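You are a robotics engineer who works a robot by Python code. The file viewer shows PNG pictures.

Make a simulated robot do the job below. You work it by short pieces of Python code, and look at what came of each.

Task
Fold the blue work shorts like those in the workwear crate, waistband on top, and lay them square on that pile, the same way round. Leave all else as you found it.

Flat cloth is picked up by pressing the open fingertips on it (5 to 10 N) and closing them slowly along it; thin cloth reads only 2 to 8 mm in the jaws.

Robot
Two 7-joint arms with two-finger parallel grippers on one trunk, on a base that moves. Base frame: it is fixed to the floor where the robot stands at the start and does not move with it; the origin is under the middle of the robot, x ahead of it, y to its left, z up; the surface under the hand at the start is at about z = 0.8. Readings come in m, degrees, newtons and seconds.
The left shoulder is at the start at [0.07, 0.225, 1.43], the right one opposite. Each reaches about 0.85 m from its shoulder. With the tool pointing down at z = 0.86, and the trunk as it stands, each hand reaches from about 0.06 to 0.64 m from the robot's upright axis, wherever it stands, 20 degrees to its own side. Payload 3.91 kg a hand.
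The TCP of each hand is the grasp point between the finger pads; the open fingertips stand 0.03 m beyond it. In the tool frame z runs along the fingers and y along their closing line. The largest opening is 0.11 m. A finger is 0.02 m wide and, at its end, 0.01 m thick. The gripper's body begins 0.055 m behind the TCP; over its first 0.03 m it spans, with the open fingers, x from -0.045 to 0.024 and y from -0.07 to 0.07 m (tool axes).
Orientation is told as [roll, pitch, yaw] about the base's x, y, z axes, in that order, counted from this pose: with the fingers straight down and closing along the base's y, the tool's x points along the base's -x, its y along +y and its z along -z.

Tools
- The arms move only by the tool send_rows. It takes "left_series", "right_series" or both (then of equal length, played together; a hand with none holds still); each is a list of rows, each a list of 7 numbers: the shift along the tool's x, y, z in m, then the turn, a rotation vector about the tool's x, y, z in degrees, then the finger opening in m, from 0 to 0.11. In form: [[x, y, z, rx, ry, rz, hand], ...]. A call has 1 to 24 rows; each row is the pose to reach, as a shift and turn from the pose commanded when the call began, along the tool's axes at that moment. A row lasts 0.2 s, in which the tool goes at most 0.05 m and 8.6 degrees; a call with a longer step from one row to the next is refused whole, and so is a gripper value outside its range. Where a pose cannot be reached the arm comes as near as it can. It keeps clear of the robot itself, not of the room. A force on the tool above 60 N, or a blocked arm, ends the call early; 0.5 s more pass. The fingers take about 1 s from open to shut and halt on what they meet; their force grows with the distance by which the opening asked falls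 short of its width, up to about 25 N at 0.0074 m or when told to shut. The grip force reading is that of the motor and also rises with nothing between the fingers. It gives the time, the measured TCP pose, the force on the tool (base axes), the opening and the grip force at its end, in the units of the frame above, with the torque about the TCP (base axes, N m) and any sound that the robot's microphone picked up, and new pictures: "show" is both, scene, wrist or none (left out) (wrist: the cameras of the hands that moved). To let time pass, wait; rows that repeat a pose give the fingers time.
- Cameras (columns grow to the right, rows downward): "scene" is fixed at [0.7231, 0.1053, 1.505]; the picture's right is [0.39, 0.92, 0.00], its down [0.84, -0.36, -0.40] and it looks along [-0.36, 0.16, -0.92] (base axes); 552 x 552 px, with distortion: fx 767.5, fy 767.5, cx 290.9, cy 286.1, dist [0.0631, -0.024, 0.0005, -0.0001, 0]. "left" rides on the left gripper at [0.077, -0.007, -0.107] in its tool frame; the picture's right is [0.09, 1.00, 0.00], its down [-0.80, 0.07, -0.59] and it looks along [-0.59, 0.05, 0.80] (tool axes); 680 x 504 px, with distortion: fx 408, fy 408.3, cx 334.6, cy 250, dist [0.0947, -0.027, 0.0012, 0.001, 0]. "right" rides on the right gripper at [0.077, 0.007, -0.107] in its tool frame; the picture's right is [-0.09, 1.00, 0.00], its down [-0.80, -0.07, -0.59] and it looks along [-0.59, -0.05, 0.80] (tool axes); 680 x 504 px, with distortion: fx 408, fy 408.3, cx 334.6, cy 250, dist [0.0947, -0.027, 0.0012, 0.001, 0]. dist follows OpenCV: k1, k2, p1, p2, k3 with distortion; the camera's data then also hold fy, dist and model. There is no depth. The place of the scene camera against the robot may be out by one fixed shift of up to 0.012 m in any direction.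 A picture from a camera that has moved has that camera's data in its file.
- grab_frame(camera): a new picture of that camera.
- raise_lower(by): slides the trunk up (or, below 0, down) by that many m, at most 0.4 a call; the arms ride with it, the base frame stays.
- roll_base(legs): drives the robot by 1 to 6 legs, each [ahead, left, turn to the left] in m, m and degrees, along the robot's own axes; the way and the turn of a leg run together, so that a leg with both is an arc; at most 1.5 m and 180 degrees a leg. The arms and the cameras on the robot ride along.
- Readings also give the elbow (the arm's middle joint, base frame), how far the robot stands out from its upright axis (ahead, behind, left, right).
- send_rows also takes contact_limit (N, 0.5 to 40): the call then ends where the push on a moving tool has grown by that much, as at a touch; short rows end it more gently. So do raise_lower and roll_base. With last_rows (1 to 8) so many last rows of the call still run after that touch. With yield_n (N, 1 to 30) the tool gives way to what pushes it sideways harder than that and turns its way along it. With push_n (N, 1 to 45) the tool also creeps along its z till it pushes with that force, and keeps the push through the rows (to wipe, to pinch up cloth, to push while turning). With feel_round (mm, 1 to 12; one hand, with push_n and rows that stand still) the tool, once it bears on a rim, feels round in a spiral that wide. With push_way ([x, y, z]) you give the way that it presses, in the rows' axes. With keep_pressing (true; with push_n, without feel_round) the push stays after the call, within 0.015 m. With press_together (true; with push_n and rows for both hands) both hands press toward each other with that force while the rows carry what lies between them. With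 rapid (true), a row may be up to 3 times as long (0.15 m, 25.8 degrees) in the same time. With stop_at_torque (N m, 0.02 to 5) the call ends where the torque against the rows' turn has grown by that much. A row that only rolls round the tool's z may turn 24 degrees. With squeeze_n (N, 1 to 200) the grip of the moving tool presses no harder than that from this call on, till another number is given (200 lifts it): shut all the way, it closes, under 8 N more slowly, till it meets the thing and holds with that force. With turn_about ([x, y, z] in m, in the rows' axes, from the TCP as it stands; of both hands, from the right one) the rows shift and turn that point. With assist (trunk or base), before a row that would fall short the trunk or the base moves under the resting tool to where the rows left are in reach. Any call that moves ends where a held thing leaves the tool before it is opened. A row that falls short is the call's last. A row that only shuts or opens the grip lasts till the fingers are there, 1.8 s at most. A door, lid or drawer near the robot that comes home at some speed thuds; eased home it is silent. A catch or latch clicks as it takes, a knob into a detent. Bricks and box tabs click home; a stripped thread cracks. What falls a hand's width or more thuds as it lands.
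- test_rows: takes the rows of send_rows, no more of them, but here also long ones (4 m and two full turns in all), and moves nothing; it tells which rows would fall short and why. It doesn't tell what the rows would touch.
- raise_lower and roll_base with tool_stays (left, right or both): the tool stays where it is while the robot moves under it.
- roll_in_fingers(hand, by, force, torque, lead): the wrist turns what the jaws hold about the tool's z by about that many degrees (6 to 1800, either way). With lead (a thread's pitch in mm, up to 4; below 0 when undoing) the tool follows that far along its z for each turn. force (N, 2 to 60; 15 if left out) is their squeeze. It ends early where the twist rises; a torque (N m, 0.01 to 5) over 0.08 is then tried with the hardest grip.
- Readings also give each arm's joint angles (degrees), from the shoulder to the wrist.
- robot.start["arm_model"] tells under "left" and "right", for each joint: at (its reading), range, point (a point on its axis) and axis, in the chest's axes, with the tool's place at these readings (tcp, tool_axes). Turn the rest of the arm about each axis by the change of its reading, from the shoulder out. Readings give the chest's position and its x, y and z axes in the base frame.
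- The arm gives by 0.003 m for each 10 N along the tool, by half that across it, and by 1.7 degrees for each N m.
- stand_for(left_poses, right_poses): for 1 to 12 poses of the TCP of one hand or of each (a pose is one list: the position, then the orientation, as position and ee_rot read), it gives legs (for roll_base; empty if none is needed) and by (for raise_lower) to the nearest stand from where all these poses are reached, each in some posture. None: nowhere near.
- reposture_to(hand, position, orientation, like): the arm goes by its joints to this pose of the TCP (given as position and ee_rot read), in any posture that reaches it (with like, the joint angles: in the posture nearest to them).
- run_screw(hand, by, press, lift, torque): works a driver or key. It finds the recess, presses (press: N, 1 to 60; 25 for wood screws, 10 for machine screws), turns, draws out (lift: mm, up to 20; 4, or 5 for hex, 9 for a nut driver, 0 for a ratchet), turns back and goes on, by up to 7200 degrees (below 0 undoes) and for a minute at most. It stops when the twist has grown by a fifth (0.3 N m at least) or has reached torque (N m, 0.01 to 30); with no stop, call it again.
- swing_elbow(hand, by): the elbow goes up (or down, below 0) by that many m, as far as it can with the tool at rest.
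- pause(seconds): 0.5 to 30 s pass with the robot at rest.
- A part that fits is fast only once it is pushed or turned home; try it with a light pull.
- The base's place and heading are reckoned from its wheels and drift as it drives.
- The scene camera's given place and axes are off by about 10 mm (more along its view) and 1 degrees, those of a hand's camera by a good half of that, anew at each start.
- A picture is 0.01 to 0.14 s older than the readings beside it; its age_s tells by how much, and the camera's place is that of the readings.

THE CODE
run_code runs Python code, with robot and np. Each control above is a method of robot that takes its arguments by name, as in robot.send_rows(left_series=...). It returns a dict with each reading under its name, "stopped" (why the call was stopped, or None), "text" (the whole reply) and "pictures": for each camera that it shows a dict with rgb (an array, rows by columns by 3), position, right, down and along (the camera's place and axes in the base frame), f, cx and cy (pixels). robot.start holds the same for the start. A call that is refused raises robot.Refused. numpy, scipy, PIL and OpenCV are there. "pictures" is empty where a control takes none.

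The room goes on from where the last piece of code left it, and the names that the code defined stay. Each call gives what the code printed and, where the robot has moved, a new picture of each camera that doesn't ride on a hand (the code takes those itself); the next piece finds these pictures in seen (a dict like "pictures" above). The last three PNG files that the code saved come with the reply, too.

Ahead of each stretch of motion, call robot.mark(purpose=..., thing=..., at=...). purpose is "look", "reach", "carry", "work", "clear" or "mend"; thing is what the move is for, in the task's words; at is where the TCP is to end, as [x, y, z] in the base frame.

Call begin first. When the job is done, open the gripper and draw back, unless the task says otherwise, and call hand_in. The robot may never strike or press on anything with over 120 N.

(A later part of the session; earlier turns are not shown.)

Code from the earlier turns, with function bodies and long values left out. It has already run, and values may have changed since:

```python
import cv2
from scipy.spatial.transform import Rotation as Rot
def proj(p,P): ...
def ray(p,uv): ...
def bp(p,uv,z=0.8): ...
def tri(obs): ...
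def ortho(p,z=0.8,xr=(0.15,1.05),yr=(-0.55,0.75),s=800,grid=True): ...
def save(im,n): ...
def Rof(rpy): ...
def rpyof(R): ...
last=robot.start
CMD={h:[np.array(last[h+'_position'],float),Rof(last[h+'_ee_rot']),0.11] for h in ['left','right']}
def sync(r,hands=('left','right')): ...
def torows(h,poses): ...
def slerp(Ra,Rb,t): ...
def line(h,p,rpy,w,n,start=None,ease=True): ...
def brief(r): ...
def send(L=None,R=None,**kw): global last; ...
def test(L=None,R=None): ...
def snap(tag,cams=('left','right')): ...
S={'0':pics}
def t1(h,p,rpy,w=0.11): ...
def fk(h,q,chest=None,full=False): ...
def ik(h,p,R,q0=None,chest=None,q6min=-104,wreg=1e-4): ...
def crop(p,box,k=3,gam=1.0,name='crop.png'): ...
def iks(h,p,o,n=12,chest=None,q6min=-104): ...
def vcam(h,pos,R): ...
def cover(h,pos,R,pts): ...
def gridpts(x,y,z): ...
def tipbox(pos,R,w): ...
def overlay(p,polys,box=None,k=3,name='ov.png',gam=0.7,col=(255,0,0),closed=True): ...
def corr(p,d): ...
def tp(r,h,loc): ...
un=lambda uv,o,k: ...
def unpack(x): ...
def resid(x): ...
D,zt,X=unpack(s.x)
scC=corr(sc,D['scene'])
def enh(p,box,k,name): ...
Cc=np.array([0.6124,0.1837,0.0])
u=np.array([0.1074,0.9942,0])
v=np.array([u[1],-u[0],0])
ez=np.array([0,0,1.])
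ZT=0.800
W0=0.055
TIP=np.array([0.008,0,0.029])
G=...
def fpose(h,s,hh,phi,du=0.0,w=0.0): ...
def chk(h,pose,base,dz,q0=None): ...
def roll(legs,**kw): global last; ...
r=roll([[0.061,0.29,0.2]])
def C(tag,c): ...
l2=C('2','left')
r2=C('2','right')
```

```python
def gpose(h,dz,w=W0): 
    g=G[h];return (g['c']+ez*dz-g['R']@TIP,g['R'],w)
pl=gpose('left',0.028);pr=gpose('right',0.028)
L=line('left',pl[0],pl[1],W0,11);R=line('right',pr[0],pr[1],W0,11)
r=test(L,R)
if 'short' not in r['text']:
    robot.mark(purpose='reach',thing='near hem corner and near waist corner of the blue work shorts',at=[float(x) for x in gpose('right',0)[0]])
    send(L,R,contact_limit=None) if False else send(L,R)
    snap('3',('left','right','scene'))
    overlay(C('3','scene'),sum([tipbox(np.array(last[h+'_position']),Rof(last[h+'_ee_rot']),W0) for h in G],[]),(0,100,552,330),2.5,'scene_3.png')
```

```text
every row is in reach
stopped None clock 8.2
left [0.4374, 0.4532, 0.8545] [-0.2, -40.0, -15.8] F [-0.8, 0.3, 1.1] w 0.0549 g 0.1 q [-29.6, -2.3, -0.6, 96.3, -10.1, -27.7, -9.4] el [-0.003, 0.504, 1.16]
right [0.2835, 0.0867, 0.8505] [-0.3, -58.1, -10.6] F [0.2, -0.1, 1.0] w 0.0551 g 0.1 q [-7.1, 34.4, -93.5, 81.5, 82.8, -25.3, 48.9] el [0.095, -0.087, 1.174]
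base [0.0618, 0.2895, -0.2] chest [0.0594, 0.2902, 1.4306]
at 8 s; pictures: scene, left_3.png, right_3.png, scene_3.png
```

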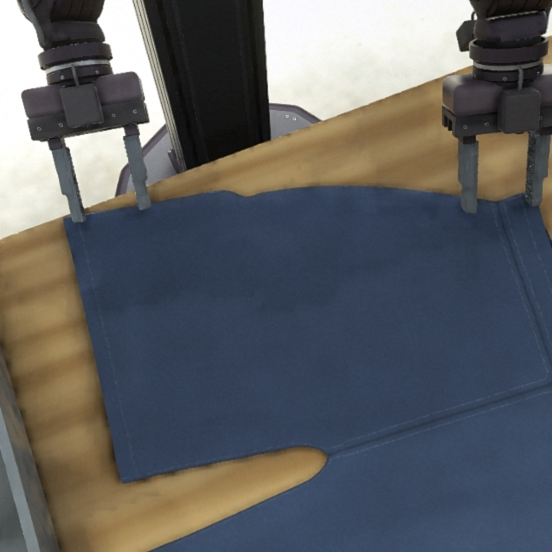

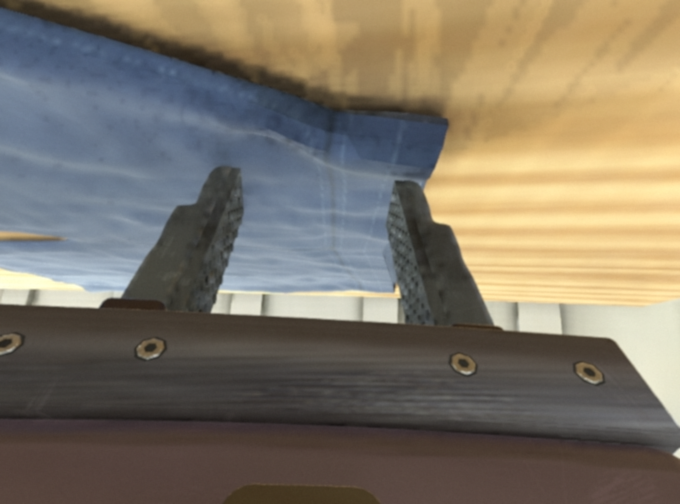

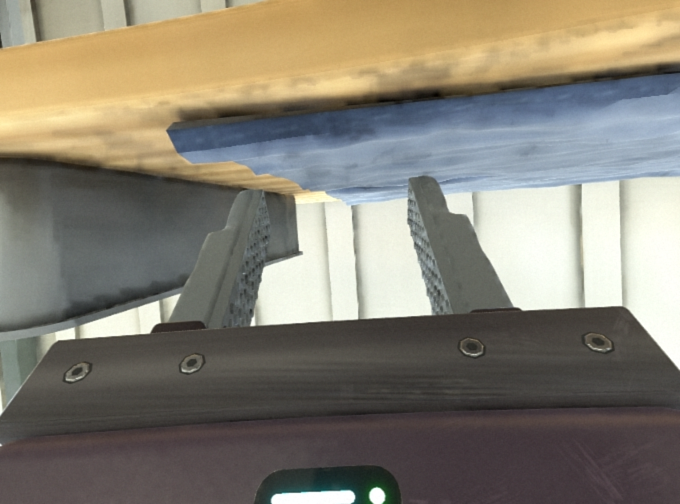

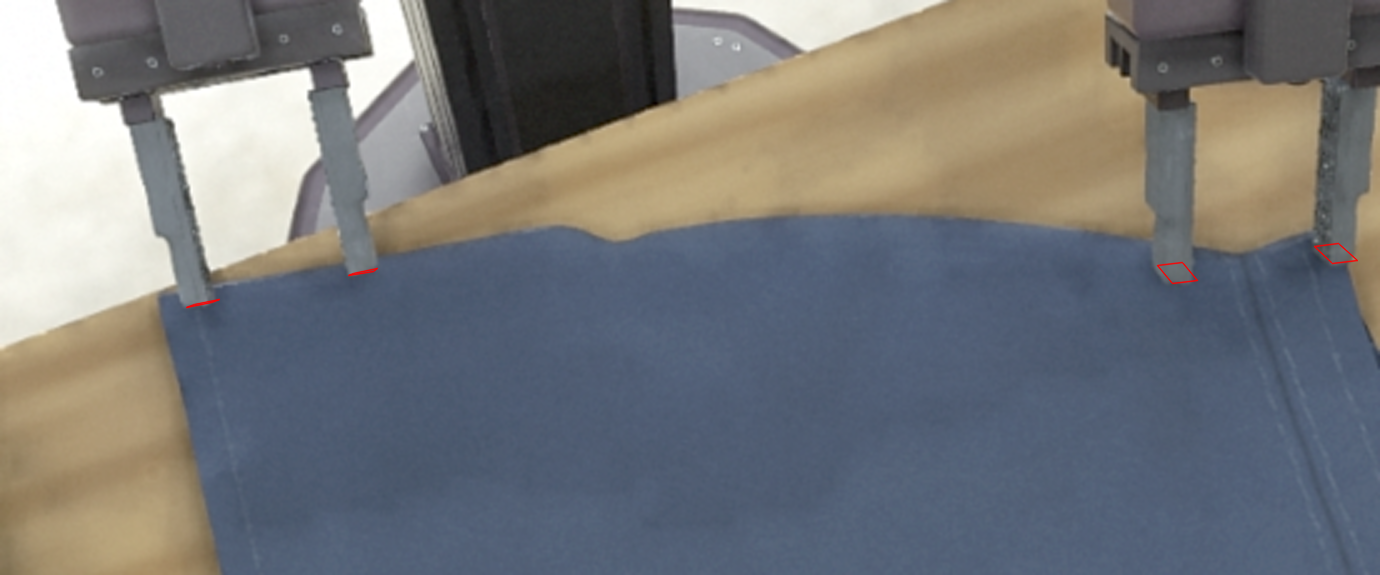

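```python
print('B',tri([(scC,(534,191)),(C('3','left'),(447,122))]))
print('wb seam',tri([(scC,(499,202)),(C('3','left'),(333,114))]))
print('A',tri([(scC,(64,218)),(C('3','right'),(167,128))]))
for h in G:
    Rr=Rof(last[h+'_ee_rot']);print(h,[np.round(np.array(last[h+'_position'])+Rr@(TIP+np.array([0,s*(W0/2+.005),0])),4) for s in (-1,1)])
```

```text
B (array([0.4464, 0.4957, 0.8091]), [array([-1.2,  0.4]), array([3.6, 1.6])])
wb seam (array([0.4416, 0.4571, 0.8063]), [array([-1.7,  0.2]), array([4.6, 2.1])])
A (array([0.275 , 0.0327, 0.8066]), [array([ 0.1, -0. ]), array([-0.2,  0.1])])
right [array([0.2974, 0.0509, 0.8285]), array([0.3096, 0.1147, 0.8283])]
left [array([0.4405, 0.4184, 0.8272]), array([0.4583, 0.4809, 0.8271])]
at 8 s; pictures: none, as the robot has not moved
```

```python
G['left']['c']=G['left']['c']+np.array([0.002,-0.002,0])
pl=gpose('left',-0.001);pr=gpose('right',-0.001)
L=line('left',pl[0],pl[1],W0,6,ease=False);R=line('right',pr[0],pr[1],W0,6,ease=False)
r=send(L,R,contact_limit=7)
def tipz(h): 
    return (np.array(last[h+'_position'])+Rof(last[h+'_ee_rot'])@TIP).round(4)
print(tipz('left'),tipz('right'))
snap('4')
```

```text
stopped stopped in row 6 (right hand): the force on the tool changed by as much as was asked; the commanded pose now lies on the row's line, as far along as the tool got clock 10.0
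left [0.4388, 0.4516, 0.8328] [0.0, -40.0, -15.9] F [0.4, -0.2, 0.1] w 0.0549 g 0.3 q [-27.5, -2.3, -0.8, 91.3, -9.4, -24.8, -10.2] el [0.007, 0.503, 1.154]
right [0.2837, 0.0867, 0.8268] [-0.2, -58.2, -10.8] F [-2.6, 1.7, 3.8] w 0.0551 g 0.0 q [-13.4, 31.1, -82.4, 76.1, 76.0, -18.1, 49.9] el [0.069, -0.072, 1.169]
base [0.0618, 0.2895, -0.2] chest [0.059, 0.2903, 1.4292]
clock: 10.0
left_position: [0.4388, 0.4516, 0.8328]
left_ee_rot: [0.0, -40.0, -15.9]
left_ft_force: [0.4, -0.2, 0.1]
left_moment: [-0.11, -0.32, 0.08]
left_width: 0.0549
left_grasp_force: 0.3
left_joint angles: [-27.5, -2.3, -0.8, 91.3, -9.4, -24.8, -10.2]
left_elbow: [0.007, 0.503, 1.154]
right_position: [0.2837, 0.0867, 0.8268]
right_ee_rot: [-0.2, -58.2, -10.8]
right_ft_force: [-2.6, 1.7, 3.8]
right_moment: [0.13, -0.41, 0.03]
right_width: 0.0551
right_grasp_force: 0.0
right_joint angles: [-13.4, 31.1, -82.4, 76.1, 76.0, -18.1, 49.9]
right_elbow: [0.069, -0.072, 1.169]
left joints allow a turn about the tool's z of: [270.0, -20.0]
right joints allow a turn about the tool's z of: [170.0, -220.0]
trunk travel left (down, up): [-0.925, 0.015]
robot x, y, heading: [0.0618, 0.2895, -0.2]
stands out: [0.42, 0.26, 0.28, 0.44]
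chest position: [0.059, 0.2903, 1.4292]
chest axes: [[1.0, -0.0001, -0.0007], [0.0001, 1.0, 0.0003], [0.0007, -0.0003, 1.0]]
stopped in row 6 (right hand): the force on the tool changed by as much as was asked; the commanded pose now lies on the row's line, as far along as the tool got
[0.4508 0.4482 0.8054] [0.3038 0.0828 0.8047]
at 10 s; pictures: scene, left_4.png, right_4.png
```

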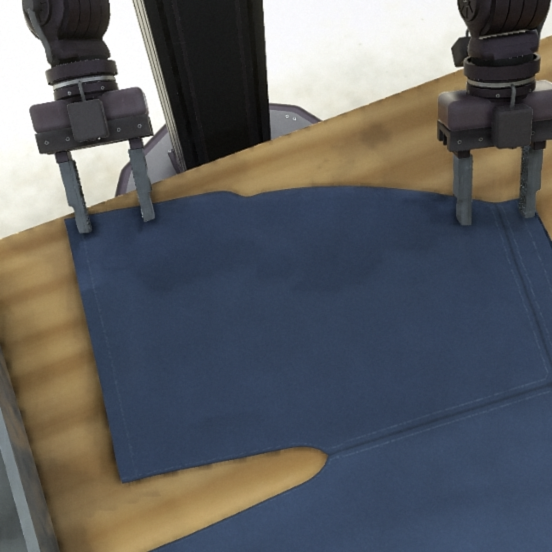

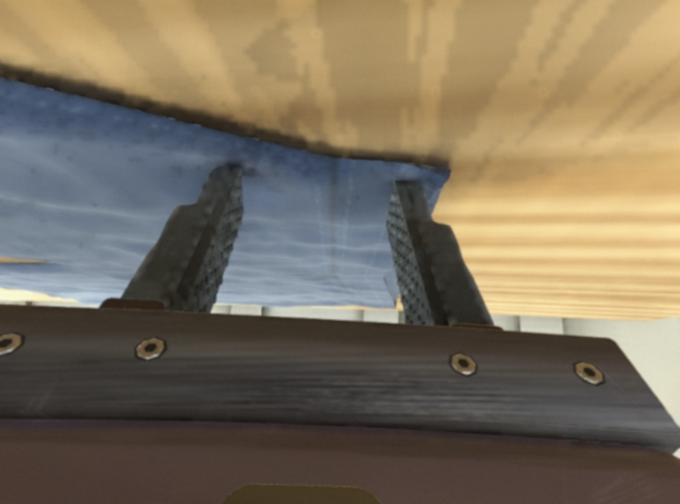

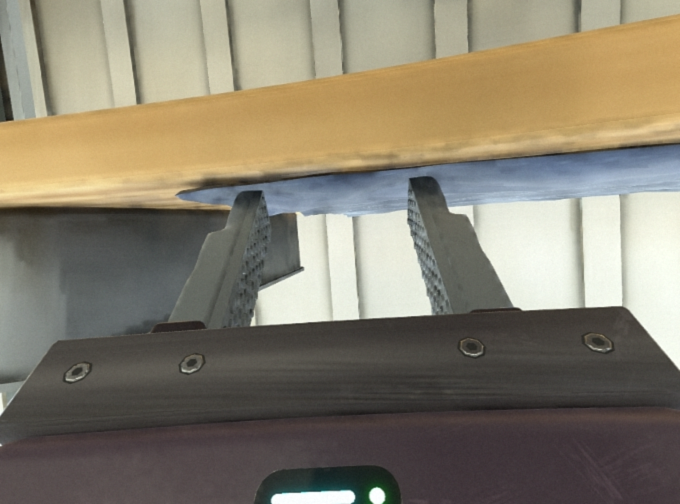

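```python
ws=[W0]*4+list(np.linspace(W0,0.015,9)[1:])+[0,0,0,0]
sh=[0]*5+[(W0-w)/2 for w in np.linspace(W0,0.015,9)[1:]]+[0.0235]*3
P={}
for h,g in G.items():
    p0,Rc,_=CMD[h];d=Rc[:,1].copy();d[2]=0
    P[h]=[(p0+g['inn']*d*s_,Rc,w) for w,s_ in zip(ws,sh)]
robot.mark(purpose='work',thing='pinch the near corners of the blue work shorts',at=[float(x) for x in P['right'][-1][0]])
r=send(P['left'],P['right'],push_n=7,push_way=[0.755,0,0.656])
print(r['text']);print(tipz('left'),tipz('right'))
snap('5')
```

```text
stopped None clock 14.0
left [0.4332, 0.4299, 0.8321] [0.0, -40.3, -15.7] F [2.2, 0.2, 6.8] w 0.0074 g 3.4 q [-28.3, -4.1, -3.4, 91.2, -5.9, -24.0, -12.1] el [0.004, 0.493, 1.157]
right [0.2874, 0.1082, 0.8266] [-0.3, -58.6, -10.8] F [-1.3, -1.5, 5.9] w 0.007 g 5.3 q [-13.3, 27.5, -81.8, 74.5, 76.5, -17.9, 47.8] el [0.068, -0.055, 1.161]
base [0.0618, 0.2895, -0.2] chest [0.0582, 0.2904, 1.4293]
clock: 14.0
left_position: [0.4332, 0.4299, 0.8321]
left_ee_rot: [0.0, -40.3, -15.7]
left_ft_force: [2.2, 0.2, 6.8]
left_mean force: [2.59, 0.42, 6.51]
left_moment: [0.08, -0.11, 0.19]
left_width: 0.0074
left_grasp_force: 3.4
left_joint angles: [-28.3, -4.1, -3.4, 91.2, -5.9, -24.0, -12.1]
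left_elbow: [0.004, 0.493, 1.157]
right_position: [0.2874, 0.1082, 0.8266]
right_ee_rot: [-0.3, -58.6, -10.8]
right_ft_force: [-1.3, -1.5, 5.9]
right_mean force: [-1.9, -2.27, 7.49]
right_moment: [0.19, -0.36, 0.11]
right_width: 0.007
right_grasp_force: 5.3
right_joint angles: [-13.3, 27.5, -81.8, 74.5, 76.5, -17.9, 47.8]
right_elbow: [0.068, -0.055, 1.161]
left joints allow a turn about the tool's z of: [270.0, -10.0]
right joints allow a turn about the tool's z of: [170.0, -220.0]
trunk travel left (down, up): [-0.925, 0.015]
robot x, y, heading: [0.0618, 0.2895, -0.2]
stands out: [0.4, 0.26, 0.28, 0.42]
chest position: [0.0582, 0.2904, 1.4293]
chest axes: [[1.0, -0.0001, -0.0001], [0.0001, 1.0, 0.0003], [0.0001, -0.0003, 1.0]]
[0.4454 0.4265 0.8048] [0.3076 0.1042 0.8047]
at 14 s; pictures: scene, left_5.png, right_5.png
```

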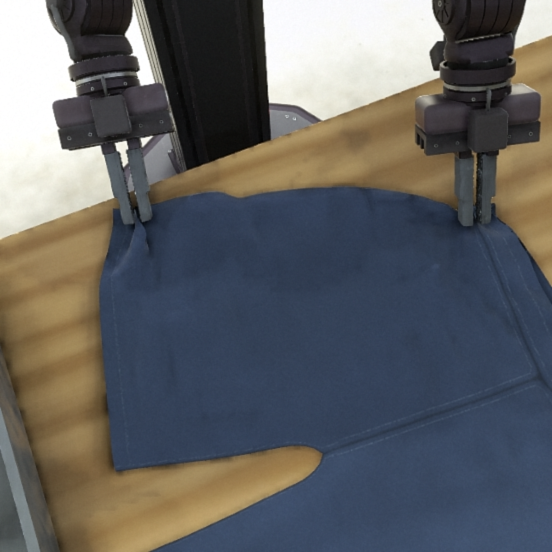

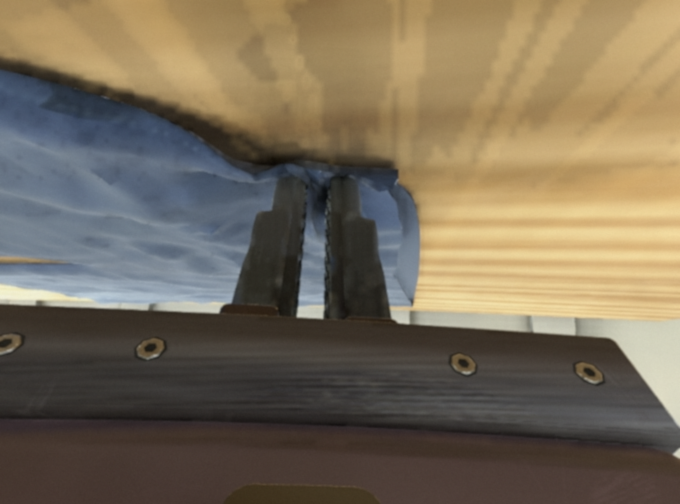

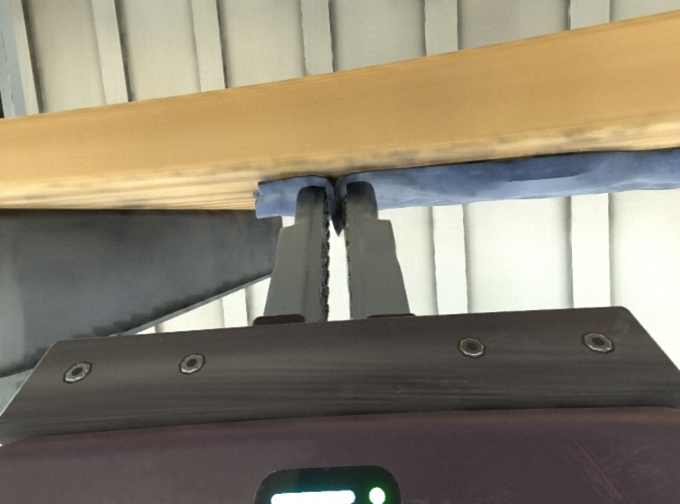

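```python
ZT=0.8045
for h,g in G.items():
    g['a']=tipz(h);g['su']=(g['a']-Cc)@u;g['r']=-(g['a']-Cc)@v;print(h,g['su'],g['r'])
def arc1(h,s1,h1,phi1,n):
    g=G[h];th1=np.arctan2(h1,-s1);r1_=np.hypot(s1,h1);out=[]
    for i in range(1,n+1):
        t=i/n;t=0.3*t+0.7*(3*t*t-2*t**3)
        th=th1*t;rr=g['r']+(r1_-g['r'])*t-0.012*np.sin(np.pi*t)
        out.append(fpose(h,-rr*np.cos(th),rr*np.sin(th),phi1*t,du=0.004*t))
    return out
L=arc1('left',-0.11,0.142,38,14);R=arc1('right',-0.11,0.255,37,14)
L=[fpose('left',-G['left']['r'],0.001,0)]+L;R=[fpose('right',-G['right']['r'],0.001,0)]+R
r=test(L,R)
if 'short' not in r['text']:
    robot.mark(purpose='work',thing='fold the near leg of the blue work shorts onto the far leg',at=[float(x) for x in fpose('right',G['right']['r'],0.018,70)[0]])
    send(L,R);snap('6')
```

```text
right -0.11177442 0.29449386000000005
left 0.22345595999999998 0.19210812000000002
every row is in reach
stopped None clock 17.4
left [0.534, 0.4125, 0.9716] [-6.1, -1.9, -14.0] F [0.0, 0.3, 0.6] w 0.0025 g 22.6 q [4.7, -6.7, -7.3, 92.0, 1.7, -96.2, -8.0] el [0.172, 0.478, 1.135]
right [0.4926, 0.0904, 1.0858] [-3.0, -20.4, -9.1] F [-2.2, 0.1, -0.5] w 0.0041 g 25.0 q [-0.9, 25.6, -28.8, 124.0, 39.6, -98.8, 5.2] el [0.141, -0.055, 1.155]
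base [0.0618, 0.2895, -0.2] chest [0.0628, 0.2902, 1.4295]
at 18 s; pictures: scene, left_6.png, right_6.png
```

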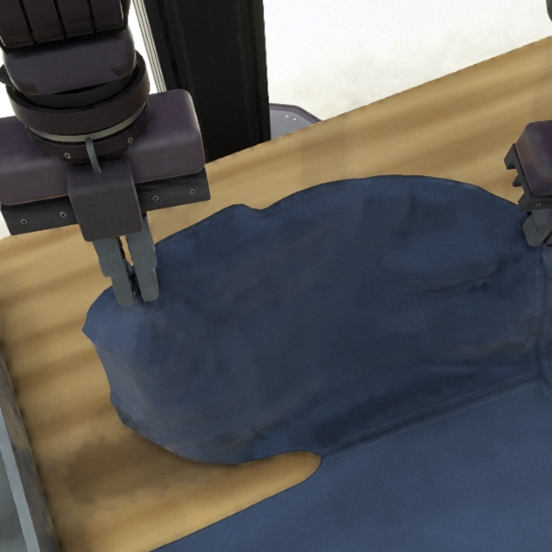

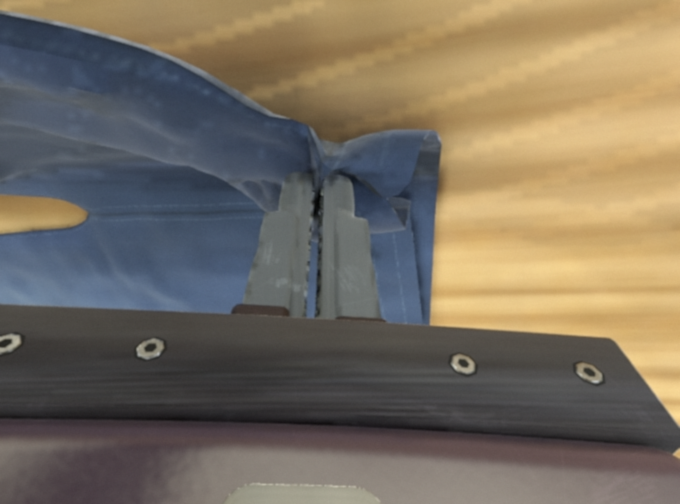

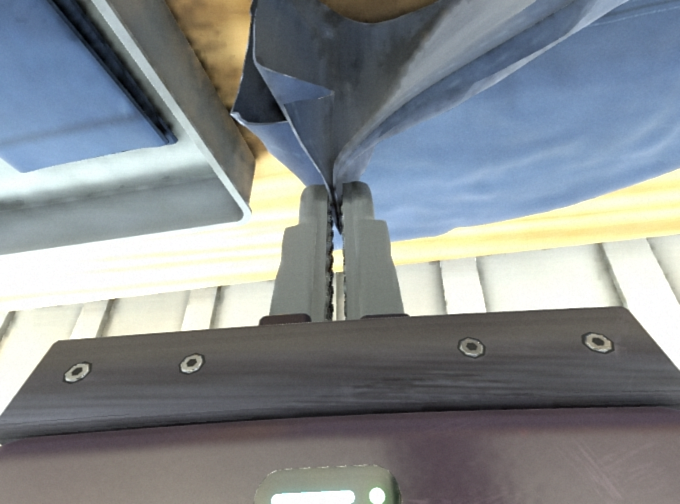

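```python
r=roll([[0.219,-0.023,0.0]]);print(r['stands out'],tipz('left'),tipz('right'))
snap('7')
```

```text
stopped None clock 20.4
left [0.7589, 0.3889, 0.9711] [-6.1, -1.8, -13.9] F [-0.1, -1.0, 1.3] w 0.0025 g 22.5 q [4.8, -6.7, -7.2, 91.9, 1.7, -96.2, -8.0] el [0.396, 0.454, 1.135]
right [0.7179, 0.0666, 1.0852] [-3.0, -20.4, -9.0] F [-2.5, 0.5, -0.9] w 0.0041 g 25.0 q [-0.9, 25.6, -28.8, 124.0, 39.7, -98.7, 5.2] el [0.366, -0.079, 1.155]
base [0.2824, 0.2693, -0.2] chest [0.2878, 0.2659, 1.4295]
[0.52, 0.26, 0.28, 0.42] [0.7513 0.3876 0.942 ] [0.7202 0.0647 1.0553]
at 21 s; pictures: scene, left_7.png, right_7.png
```

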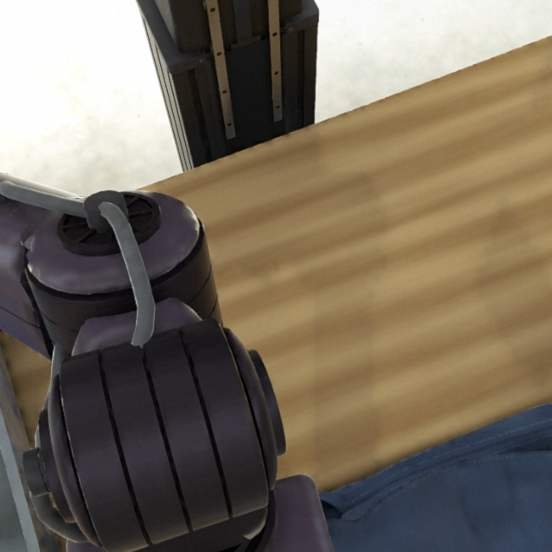

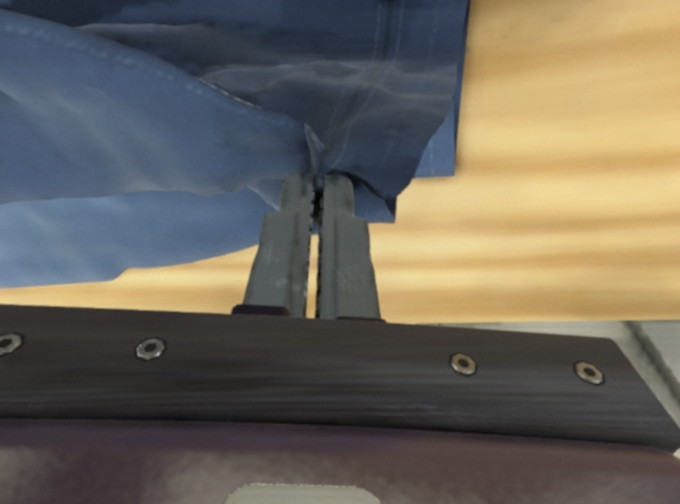

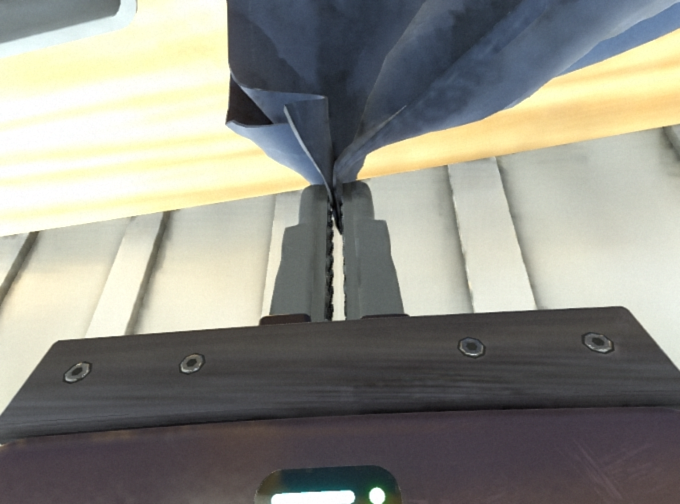

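```python
l7=C('7','left');r7=C('7','right');s7=C('7','scene')
print('far waist corner',bp(l7,[(454,176),(470,0)],0.804),'far notch',bp(l7,[(125,270),(115,280)],0.804))
print('fold line in scene',bp(s7,[(323,494),(420,455),(551,404)],0.808))
print('crate corner',bp(r7,[(137,12)],0.88),bp(C('6','right'),[(250,218)],0.88),bp(r2,[(356,296)],0.88),bp(C('1','right'),[(577,150)],0.88))
crop(l7,(0,0,500,320),2.5,0.7,'c1.png');crop(r7,(180,0,680,320),2.5,0.7,'c2.png');crop(s7,(280,380,552,552),4,0.6,'c3.png')
```

```text
Traceback (most recent call last):
  File "code25", line 2, in <module>
    l7=C('7','left');r7=C('7','right');s7=C('7','scene')
                                          ~^^^^^^^^^^^^^
  File "code18", line 2, in C
    def C(tag,c): return corr(S[tag][c],D[c])
                              ~~~~~~^^^
KeyError: 'scene'
at 21 s; pictures: none, as the robot has not moved
```

```python
S['7']['scene']=robot.grab_frame(camera='scene')['pictures']['scene']
l7=C('7','left');r7=C('7','right');s7=C('7','scene')
print('far waist corner',bp(l7,[(454,176),(470,0)],0.804),'far notch',bp(l7,[(125,270),(115,280)],0.804))
print('fold line in scene',bp(s7,[(323,494),(420,455),(551,404)],0.808))
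print('crate corner',bp(r7,[(137,12)],0.88),bp(C('6','right'),[(250,218)],0.88),bp(r2,[(356,296)],0.88),bp(C('1','right'),[(577,150)],0.88))
_=crop(l7,(0,0,500,320),2.5,0.7,'c1.png');_=crop(r7,(180,0,680,320),2.5,0.7,'c2.png');_=crop(s7,(280,380,552,552),4,0.6,'c3.png')
```

```text
far waist corner [[0.8283 0.4535 0.804 ]
 [0.7231 0.458  0.804 ]] far notch [[0.8969 0.16   0.804 ]
 [0.9083 0.1443 0.804 ]]
fold line in scene [[0.6412 0.1654 0.808 ]
 [0.645  0.2616 0.808 ]
 [0.651  0.3957 0.808 ]]
crate corner [[ 0.714  -0.0721  0.88  ]] [[ 0.7108 -0.0713  0.88  ]] [[ 0.7086 -0.0719  0.88  ]] [[ 0.7143 -0.068   0.88  ]]
at 23 s; pictures: c1.png, c2.png, c3.png
```

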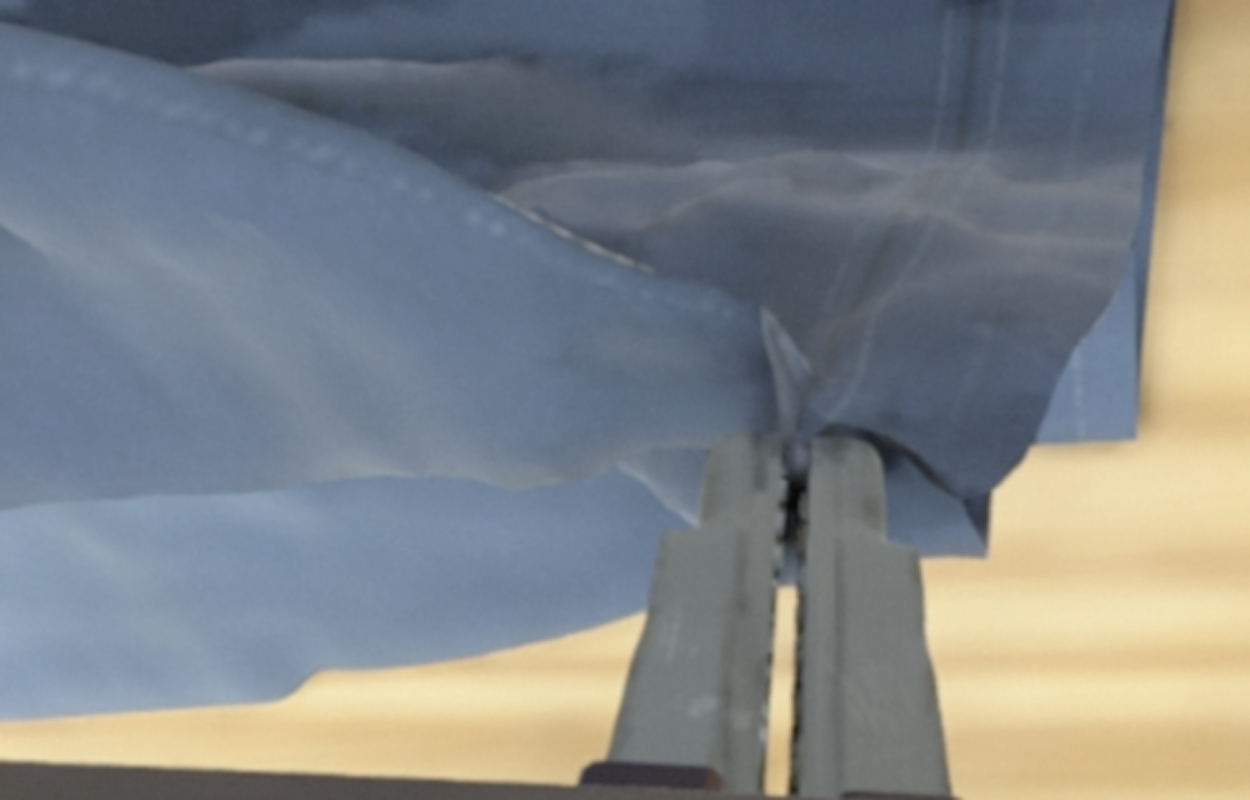

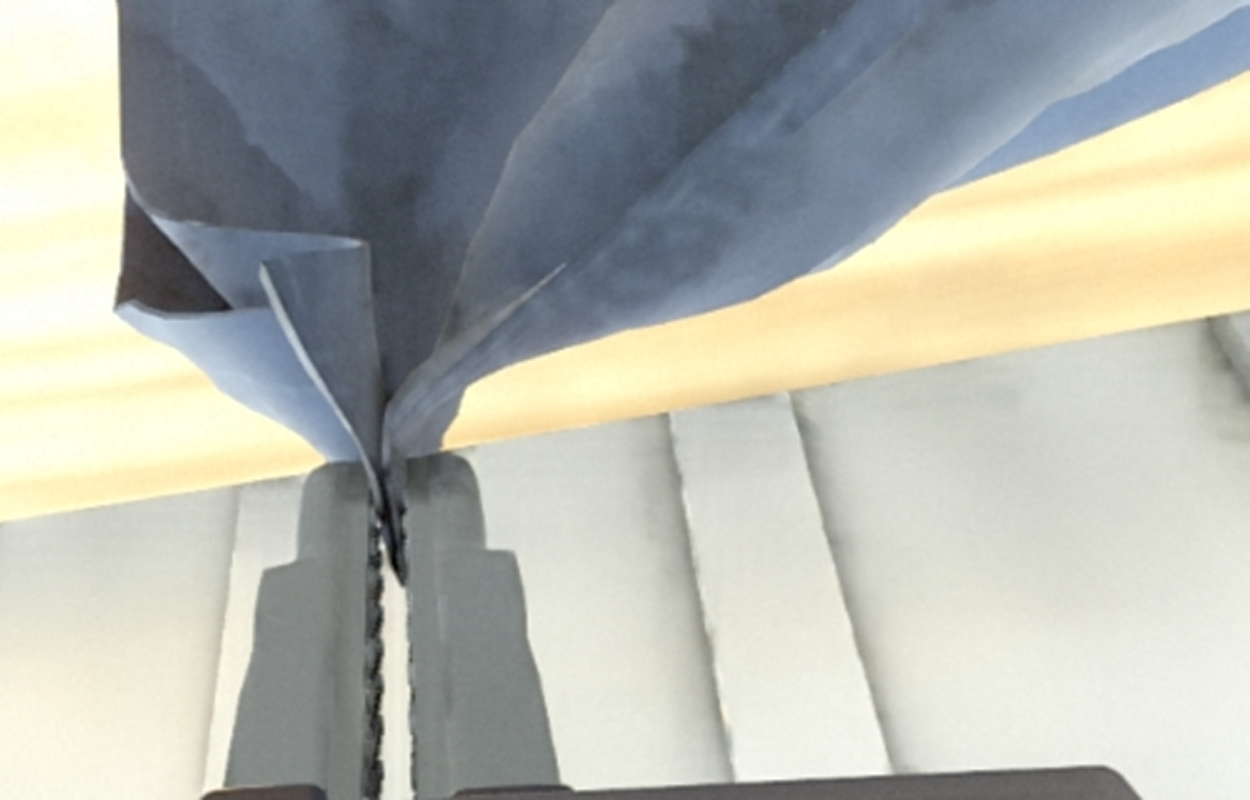

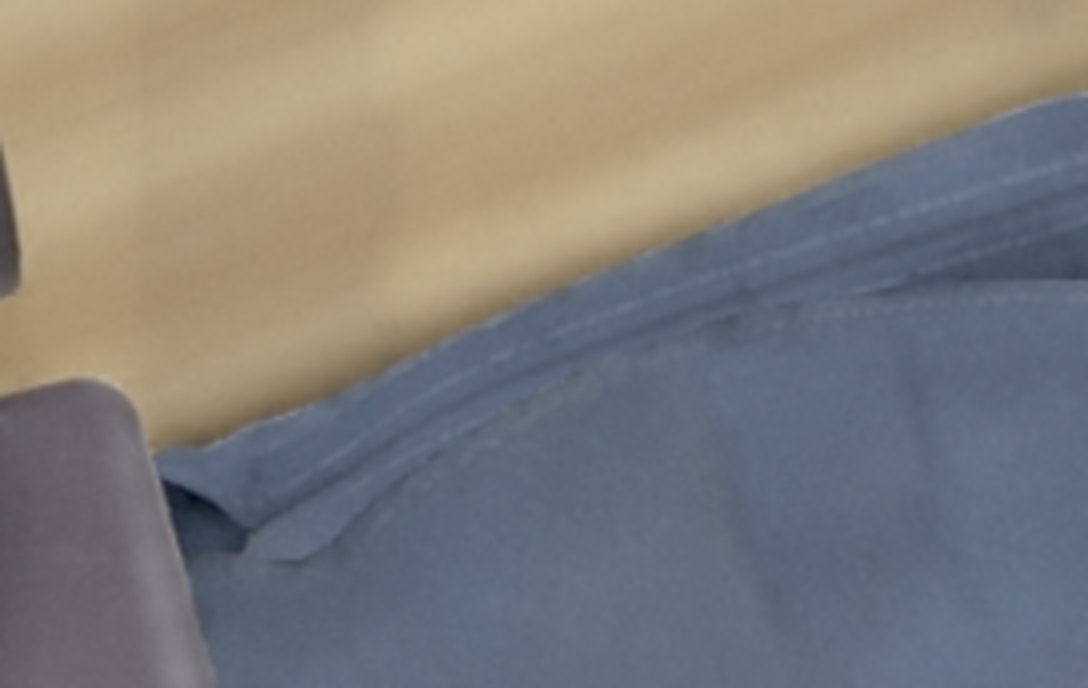

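```python
def state(h):
    p,Rc,_=CMD[h];a=p+Rc@TIP;g=G[h]
    phi=np.degrees(Rot.from_matrix(Rc@g['R'].T).as_rotvec()@u)
    return (a-Cc)@v,a[2]-ZT,phi,((a-Cc)@u-g['su'])*g['inn']
def arc(h,s1,h1,phi1,du1,n,st=None):
    s0,h0,ph0,du0=st or state(h);out=[]
    for i in range(1,n+1):
        t=i/n;t=0.4*t+0.6*(3*t*t-2*t**3)
        th=np.arctan2(h0,s0)*(1-t)+np.arctan2(h1,s1)*t;rr=np.hypot(s0,h0)*(1-t)+np.hypot(s1,h1)*t
        out.append(fpose(h,rr*np.cos(th),rr*np.sin(th),ph0+(phi1-ph0)*t,du=du0+(du1-du0)*t))
    return out
print(state('left'),state('right'))
L=arc('left',0.138,0.128,48,0.003,9);R=arc('right',0.255,0.130,62,0.003,9)
up=lambda P,d:[(p+ez*d,R_,w) for p,R_,w in P]
LB=arc('left',0.187,0.018,58,0.003,4,(0.138,0.028,48,0.003));RB=arc('right',0.290,0.018,68,0.003,4,(0.255,0.03,62,0.003))
r=test(L+up(LB,0.1),R+up(RB,0.1))
```

```text
(np.float64(0.11617140824126793), np.float64(0.1375271422743053), np.float64(38.59919532899127), np.float64(0.00581138367107209)) (np.float64(0.11998285095958115), np.float64(0.2507674967855218), np.float64(37.66297173007535), np.float64(0.005040043618424445))
every row is in reach
at 23 s; pictures: scene
```

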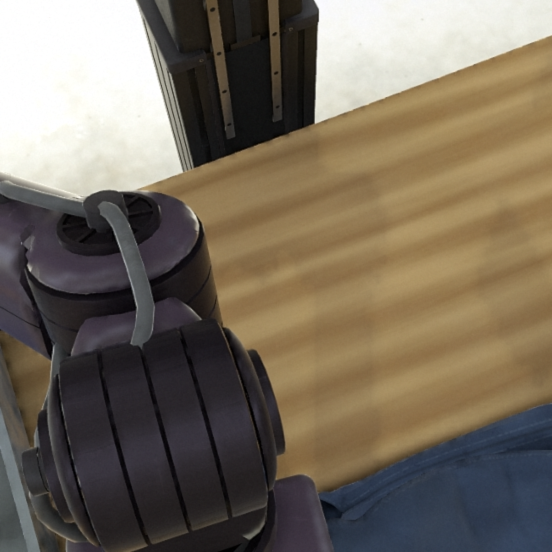

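```python
def hline(p,uv):
    d=ray(p,[uv])[0][:2];return p['position'][:2],d/np.linalg.norm(d)
def cross2(a,b):
    t=np.linalg.solve(np.c_[a[1],-b[1]],b[0]-a[0]);return a[0]+t[0]*a[1]
l1c=C('1','left')
for a,b in [((428,250),(281,255)),((306,267),(152,275)),((560,230),(411,236))]:
    print('rib edge',cross2(hline(l1c,a),hline(l2,b)))
L=arc('left',0.138,0.128,48,0.003,9);R=arc('right',0.255,0.130,60,0.003,9)
for P_ in (R[-1],fpose('right',0.29,0.018,62),fpose('left',0.187,0.018,58)): print('wrist centre',P_[0]-0.19*P_[1][:,2])
def lift(by,**kw):
    global last
    r=robot.raise_lower(by=by,**kw);last=r;sync(r);brief(r)
    if r['stopped']: print(r['text'])
    return r
r=send(L,R)
if not r['stopped']:
    lift(-0.10);print(state('left'),state('right'));snap('8',('scene','left','right'))
```

```text
rib edge [1.0399 0.3856]
rib edge [1.0307 0.1376]
rib edge [1.0379 0.6376]
wrist centre [0.8717 0.0617 1.1525]
wrist centre [0.9138 0.0541 1.0398]
wrist centre [0.9007 0.4004 1.0266]
stopped stopped in row 4 (right hand): the arm was blocked (arm near the robot's body); the commanded pose is now the measured one clock 25.3
left [0.7604, 0.3885, 0.9714] [-6.2, -0.5, -13.6] F [-0.6, -1.8, 0.7] w 0.0025 g 22.6 q [9.9, -3.8, -17.4, 86.7, 41.8, -98.3, -37.3] el [0.422, 0.466, 1.138]
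right [0.7382, 0.0645, 1.0751] [-3.3, -17.4, -9.1] F [-0.1, 0.5, -0.6] w 0.0041 g 24.8 q [-1.5, 14.8, -17.4, 118.4, 15.6, -98.9, 14.4] el [0.364, -0.029, 1.138]
base [0.2825, 0.2693, -0.2] chest [0.2843, 0.2657, 1.4293]
clock: 25.3
left_position: [0.7604, 0.3885, 0.9714]
left_ee_rot: [-6.2, -0.5, -13.6]
left_ft_force: [-0.6, -1.8, 0.7]
left_moment: [0.17, -0.07, 0.02]
left_width: 0.0025
left_grasp_force: 22.6
left_joint angles: [9.9, -3.8, -17.4, 86.7, 41.8, -98.3, -37.3]
left_elbow: [0.422, 0.466, 1.138]
right_position: [0.7382, 0.0645, 1.0751]
right_ee_rot: [-3.3, -17.4, -9.1]
right_ft_force: [-0.1, 0.5, -0.6]
right_moment: [0.11, -0.06, -0.06]
right_width: 0.0041
right_grasp_force: 24.8
right_joint angles: [-1.5, 14.8, -17.4, 118.4, 15.6, -98.9, 14.4]
right_elbow: [0.364, -0.029, 1.138]
left joints allow a turn about the tool's z of: [140.0, 0.0]
right joints allow a turn about the tool's z of: [190.0, 0.0]
trunk travel left (down, up): [-0.924, 0.016]
robot x, y, heading: [0.2825, 0.2693, -0.2]
stands out: [0.53, 0.26, 0.28, 0.36]
chest position: [0.2843, 0.2657, 1.4293]
chest axes: [[1.0, 0.0008, -0.0016], [-0.0008, 1.0, 0.0007], [0.0016, -0.0007, 1.0]]
stops so far: 1
stopped in row 4 (right hand): the arm was blocked (arm near the robot's body); the commanded pose is now the measured one
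at 25 s; pictures: scene
```

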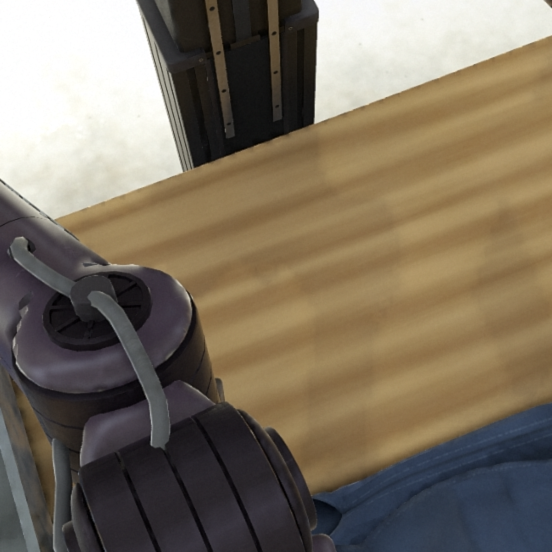

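```python
def qpath(h,P,dz=0):
    q=last[h+'_joint angles'];ch=np.array(last['chest position'])+[0,0,-dz];out=[]
    for p,R_,w in P:
        q,e,er=ik(h,p,R_,q,chest=ch,q6min=-115);out.append((q[3],q[4],q[5],e))
    print(h,' | '.join(f'{a:.0f},{b:.0f},{c:.0f}'+(f' e{e}' if e>0.001 else '') for a,b,c,e in out))
def arc(h,s1,h1,phi1,du1,n,st=None,pw=1.0):
    s0,h0,ph0,du0=st or state(h);out=[]
    for i in range(1,n+1):
        t=i/n;t=0.4*t+0.6*(3*t*t-2*t**3)
        th=np.arctan2(h0,s0)*(1-t)+np.arctan2(h1,s1)*t;rr=np.hypot(s0,h0)*(1-t)+np.hypot(s1,h1)*t
        out.append(fpose(h,rr*np.cos(th),rr*np.sin(th),ph0+(phi1-ph0)*t**pw,du=du0+(du1-du0)*t))
    return out
print(state('left'),state('right'))
L=arc('left',0.140,0.125,43,0.003,9,pw=2.5);R=arc('right',0.255,0.128,58,0.003,9,pw=2.2)
qpath('left',L);qpath('right',R)
LB=arc('left',0.187,0.018,54,0.003,4,(0.140,0.025,43,0.003),2);RB=arc('right',0.290,0.018,68,0.003,4,(0.255,0.028,58,0.003),2)
qpath('left',LB,0.1);qpath('right',RB,0.1)
r=test(L+up(LB,0.1),R+up(RB,0.1))
```

```text
(np.float64(0.1170579832839066), np.float64(0.13800090753326721), np.float64(39.901211697924836), np.float64(0.006051678478987937)) (np.float64(0.13880950301135594), np.float64(0.24058059099328943), np.float64(40.673058697090305), np.float64(0.005057143483932061))
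left 85,41,-98 | 85,41,-98 | 84,40,-97 | 83,39,-97 | 81,39,-97 | 80,39,-97 | 78,38,-97 | 76,38,-97 | 76,38,-97
right 115,15,-98 | 112,15,-97 | 107,14,-95 | 101,9,-94 | 93,8,-93 | 85,8,-92 | 77,7,-92 | 69,6,-91 | 63,5,-91
left 72,38,-96 | 65,37,-96 | 54,34,-96 | 43,32,-96
right 60,6,-90 | 52,6,-89 | 38,5,-88 | 21,3,-84
every row is in reach
at 26 s; pictures: scene
```

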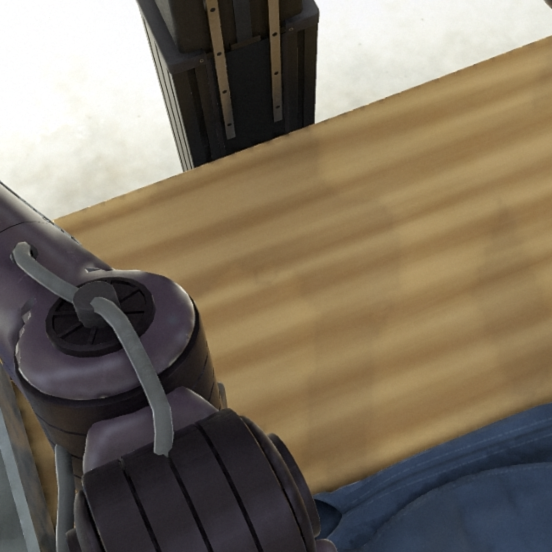

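```python
L=arc('left',0.140,0.125,41,0.003,9,pw=2.5)
r=send(L,R)
if not r['stopped']:
    lift(-0.10);print(state('left'),state('right'));snap('8',('scene','left','right'))
```

```text
stopped None clock 28.9
left [0.7852, 0.3891, 0.9571] [-6.5, 0.4, -13.7] F [0.8, -0.8, -0.7] w 0.0025 g 22.6 q [14.0, -6.7, -13.7, 78.9, 39.5, -95.4, -38.3] el [0.443, 0.452, 1.146]
right [0.865, 0.0491, 0.9609] [-4.3, -0.1, -8.7] F [-1.7, 1.0, -0.5] w 0.0041 g 24.9 q [26.5, 1.2, -7.5, 64.1, 9.2, -91.2, 5.7] el [0.504, 0.038, 1.17]
base [0.2825, 0.2693, -0.2] chest [0.2877, 0.2662, 1.4293]
stopped None clock 30.7
left [0.7858, 0.3893, 0.8587] [-6.5, 0.3, -13.7] F [-0.4, -3.3, 1.6] w 0.0025 g 22.6 q [14.4, -6.6, -14.0, 78.8, 40.5, -95.7, -38.9] el [0.444, 0.452, 1.046]
right [0.8652, 0.0492, 0.8622] [-4.4, -0.2, -8.7] F [-1.6, -0.3, -0.5] w 0.0041 g 25.8 q [26.6, 1.2, -7.6, 64.2, 9.7, -91.3, 5.3] el [0.504, 0.038, 1.07]
base [0.2825, 0.2693, -0.2] chest [0.2872, 0.2664, 1.329]
(np.float64(0.14180212901493425), np.float64(0.025428698865508026), np.float64(40.733525769433015), np.float64(0.002611049807312582)) (np.float64(0.2577895093284377), np.float64(0.028757721131307923), np.float64(57.90405209519235), np.float64(0.003331888493368851))
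at 31 s; pictures: scene, scene_8.png, left_8.png, right_8.png
```

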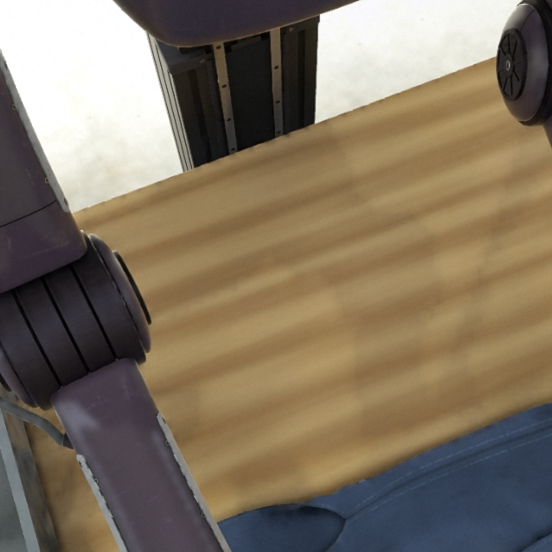

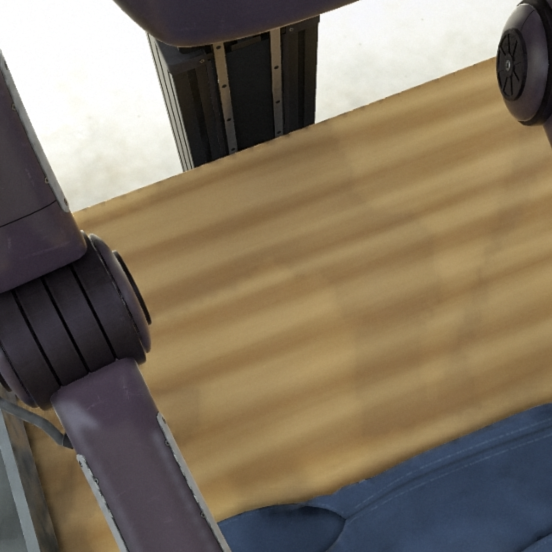

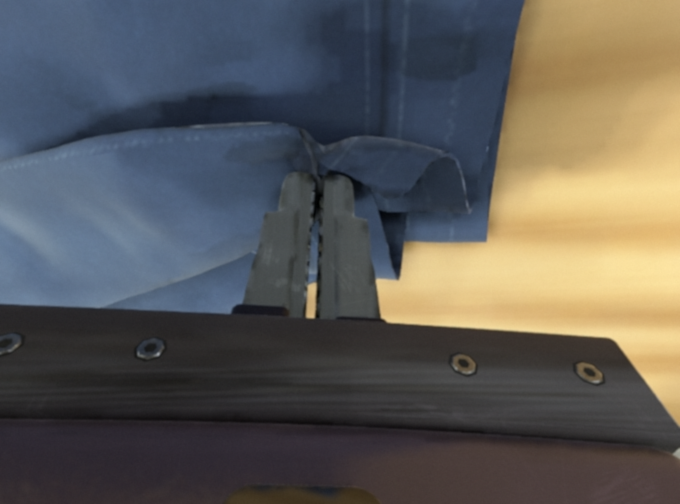

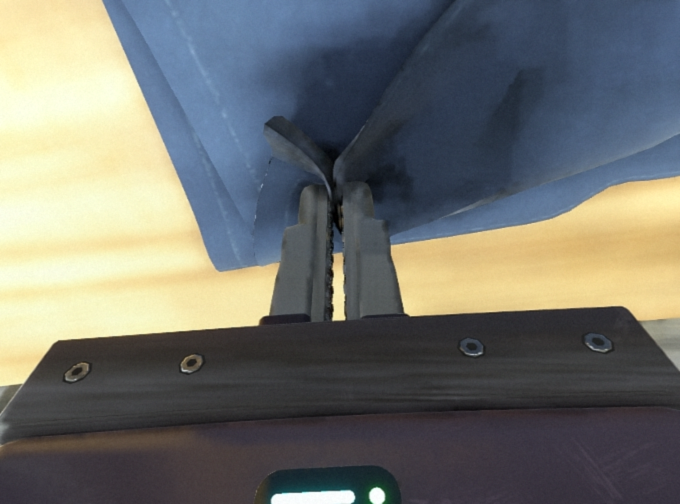

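```python
def mosaic(tags,z,xr,yr,s=1400,name='mos.png',gam=0.8):
    out=None
    for tag,c in tags:
        p=dict(C(tag,c))
        if c!='scene':
            im=p['rgb'].copy();im[318:]=0;p['rgb']=im
        o=ortho(p,z,xr,yr,s,grid=False)
        if out is None: out=o
        else:
            m=out.sum(2)<8;m=cv2.dilate(m.astype(np.uint8),np.ones((3,3)))>0;out[m]=o[m]
    im=((out/255.)**gam*255).astype(np.uint8);H,W=im.shape[:2];ov=im.copy()
    for x in np.arange(np.ceil(xr[0]*20)/20,xr[1],0.05):
        r_=int(round((xr[1]-x)*s));cv2.line(ov,(0,r_),(W,r_),(255,255,0),1)
        for a in (im,ov): cv2.putText(a,f'{x:.2f}',(2,r_-2),0,0.45,(255,40,40),1)
    for y in np.arange(np.ceil(yr[0]*20)/20,yr[1],0.05):
        c_=int(round((yr[1]-y)*s));cv2.line(ov,(c_,0),(c_,H),(255,255,0),1)
        for a in (im,ov): cv2.putText(a,f'{y:.2f}',(c_+2,12),0,0.45,(255,40,40),1)
    im=cv2.addWeighted(im,0.85,ov,0.15,0);save(im,name);return im
_=mosaic([('8','left'),('8','right'),('8','scene')],0.806,(0.55,1.0),(-0.12,0.55),1800)
print(bp(C('8','left'),[(486,241)],0.804),bp(C('8','right'),[(217,271)],0.804))
```

```text
[[0.8266 0.4537 0.804 ]] [[ 0.9092 -0.0343  0.804 ]]
at 31 s; pictures: mos.png
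```

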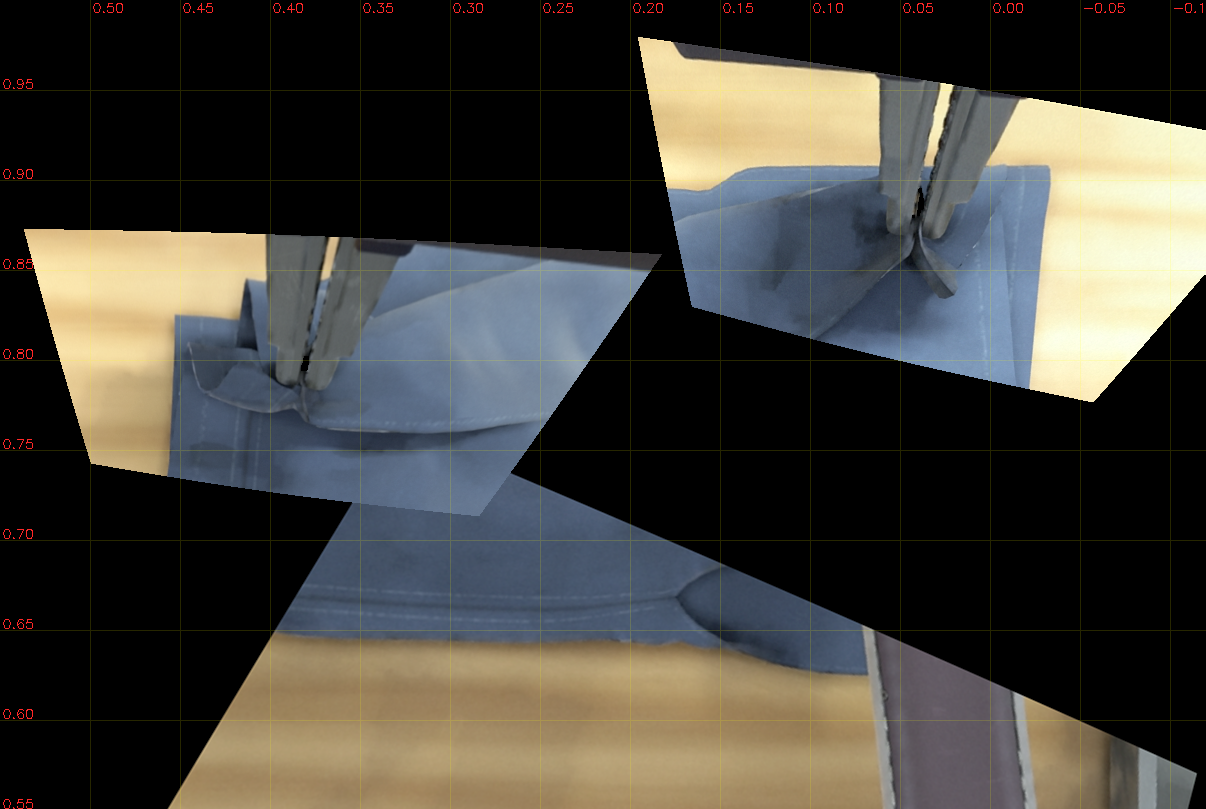

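```python
def seg(h,st,en,n,pw=1.0,bulge=0.0,ease=0.6):
    out=[]
    for i in range(1,n+1):
        t=i/n;t=(1-ease)*t+ease*(3*t*t-2*t**3)
        s_,h_,_,du=[a+(b-a)*t for a,b in zip(st,en)];ph=st[2]+(en[2]-st[2])*t**pw
        b=bulge*np.sin(np.pi*t)*0.707
        out.append(fpose(h,s_+b,h_+b,ph,du=du))
    return out
sL=list(state('left'));sR=list(state('right'));sL[1]+=0.1;sR[1]+=0.1
L=seg('left',sL,(0.045,0.165,28,0.003),10,0.7);R=seg('right',sR,(0.045,0.272,27,0.003),10,0.7,0.01)
qpath('left',L,-0.1);qpath('right',R,-0.1)
r=test(up(L,-0.1),up(R,-0.1))
```

```text
left 81,41,-94 | 85,41,-94 | 89,42,-94 | 94,43,-93 | 98,44,-93 | 102,44,-92 | 106,45,-92 | 109,46,-91 | 112,46,-91 | 113,46,-90
right 72,16,-90 | 82,17,-91 | 92,19,-91 | 102,20,-92 | 112,22,-91 | 120,24,-91 | 128,26,-90 | 134,27,-88 | 139,27,-88 | 142,26,-87
every row is in reach
at 31 s; pictures: scene
```

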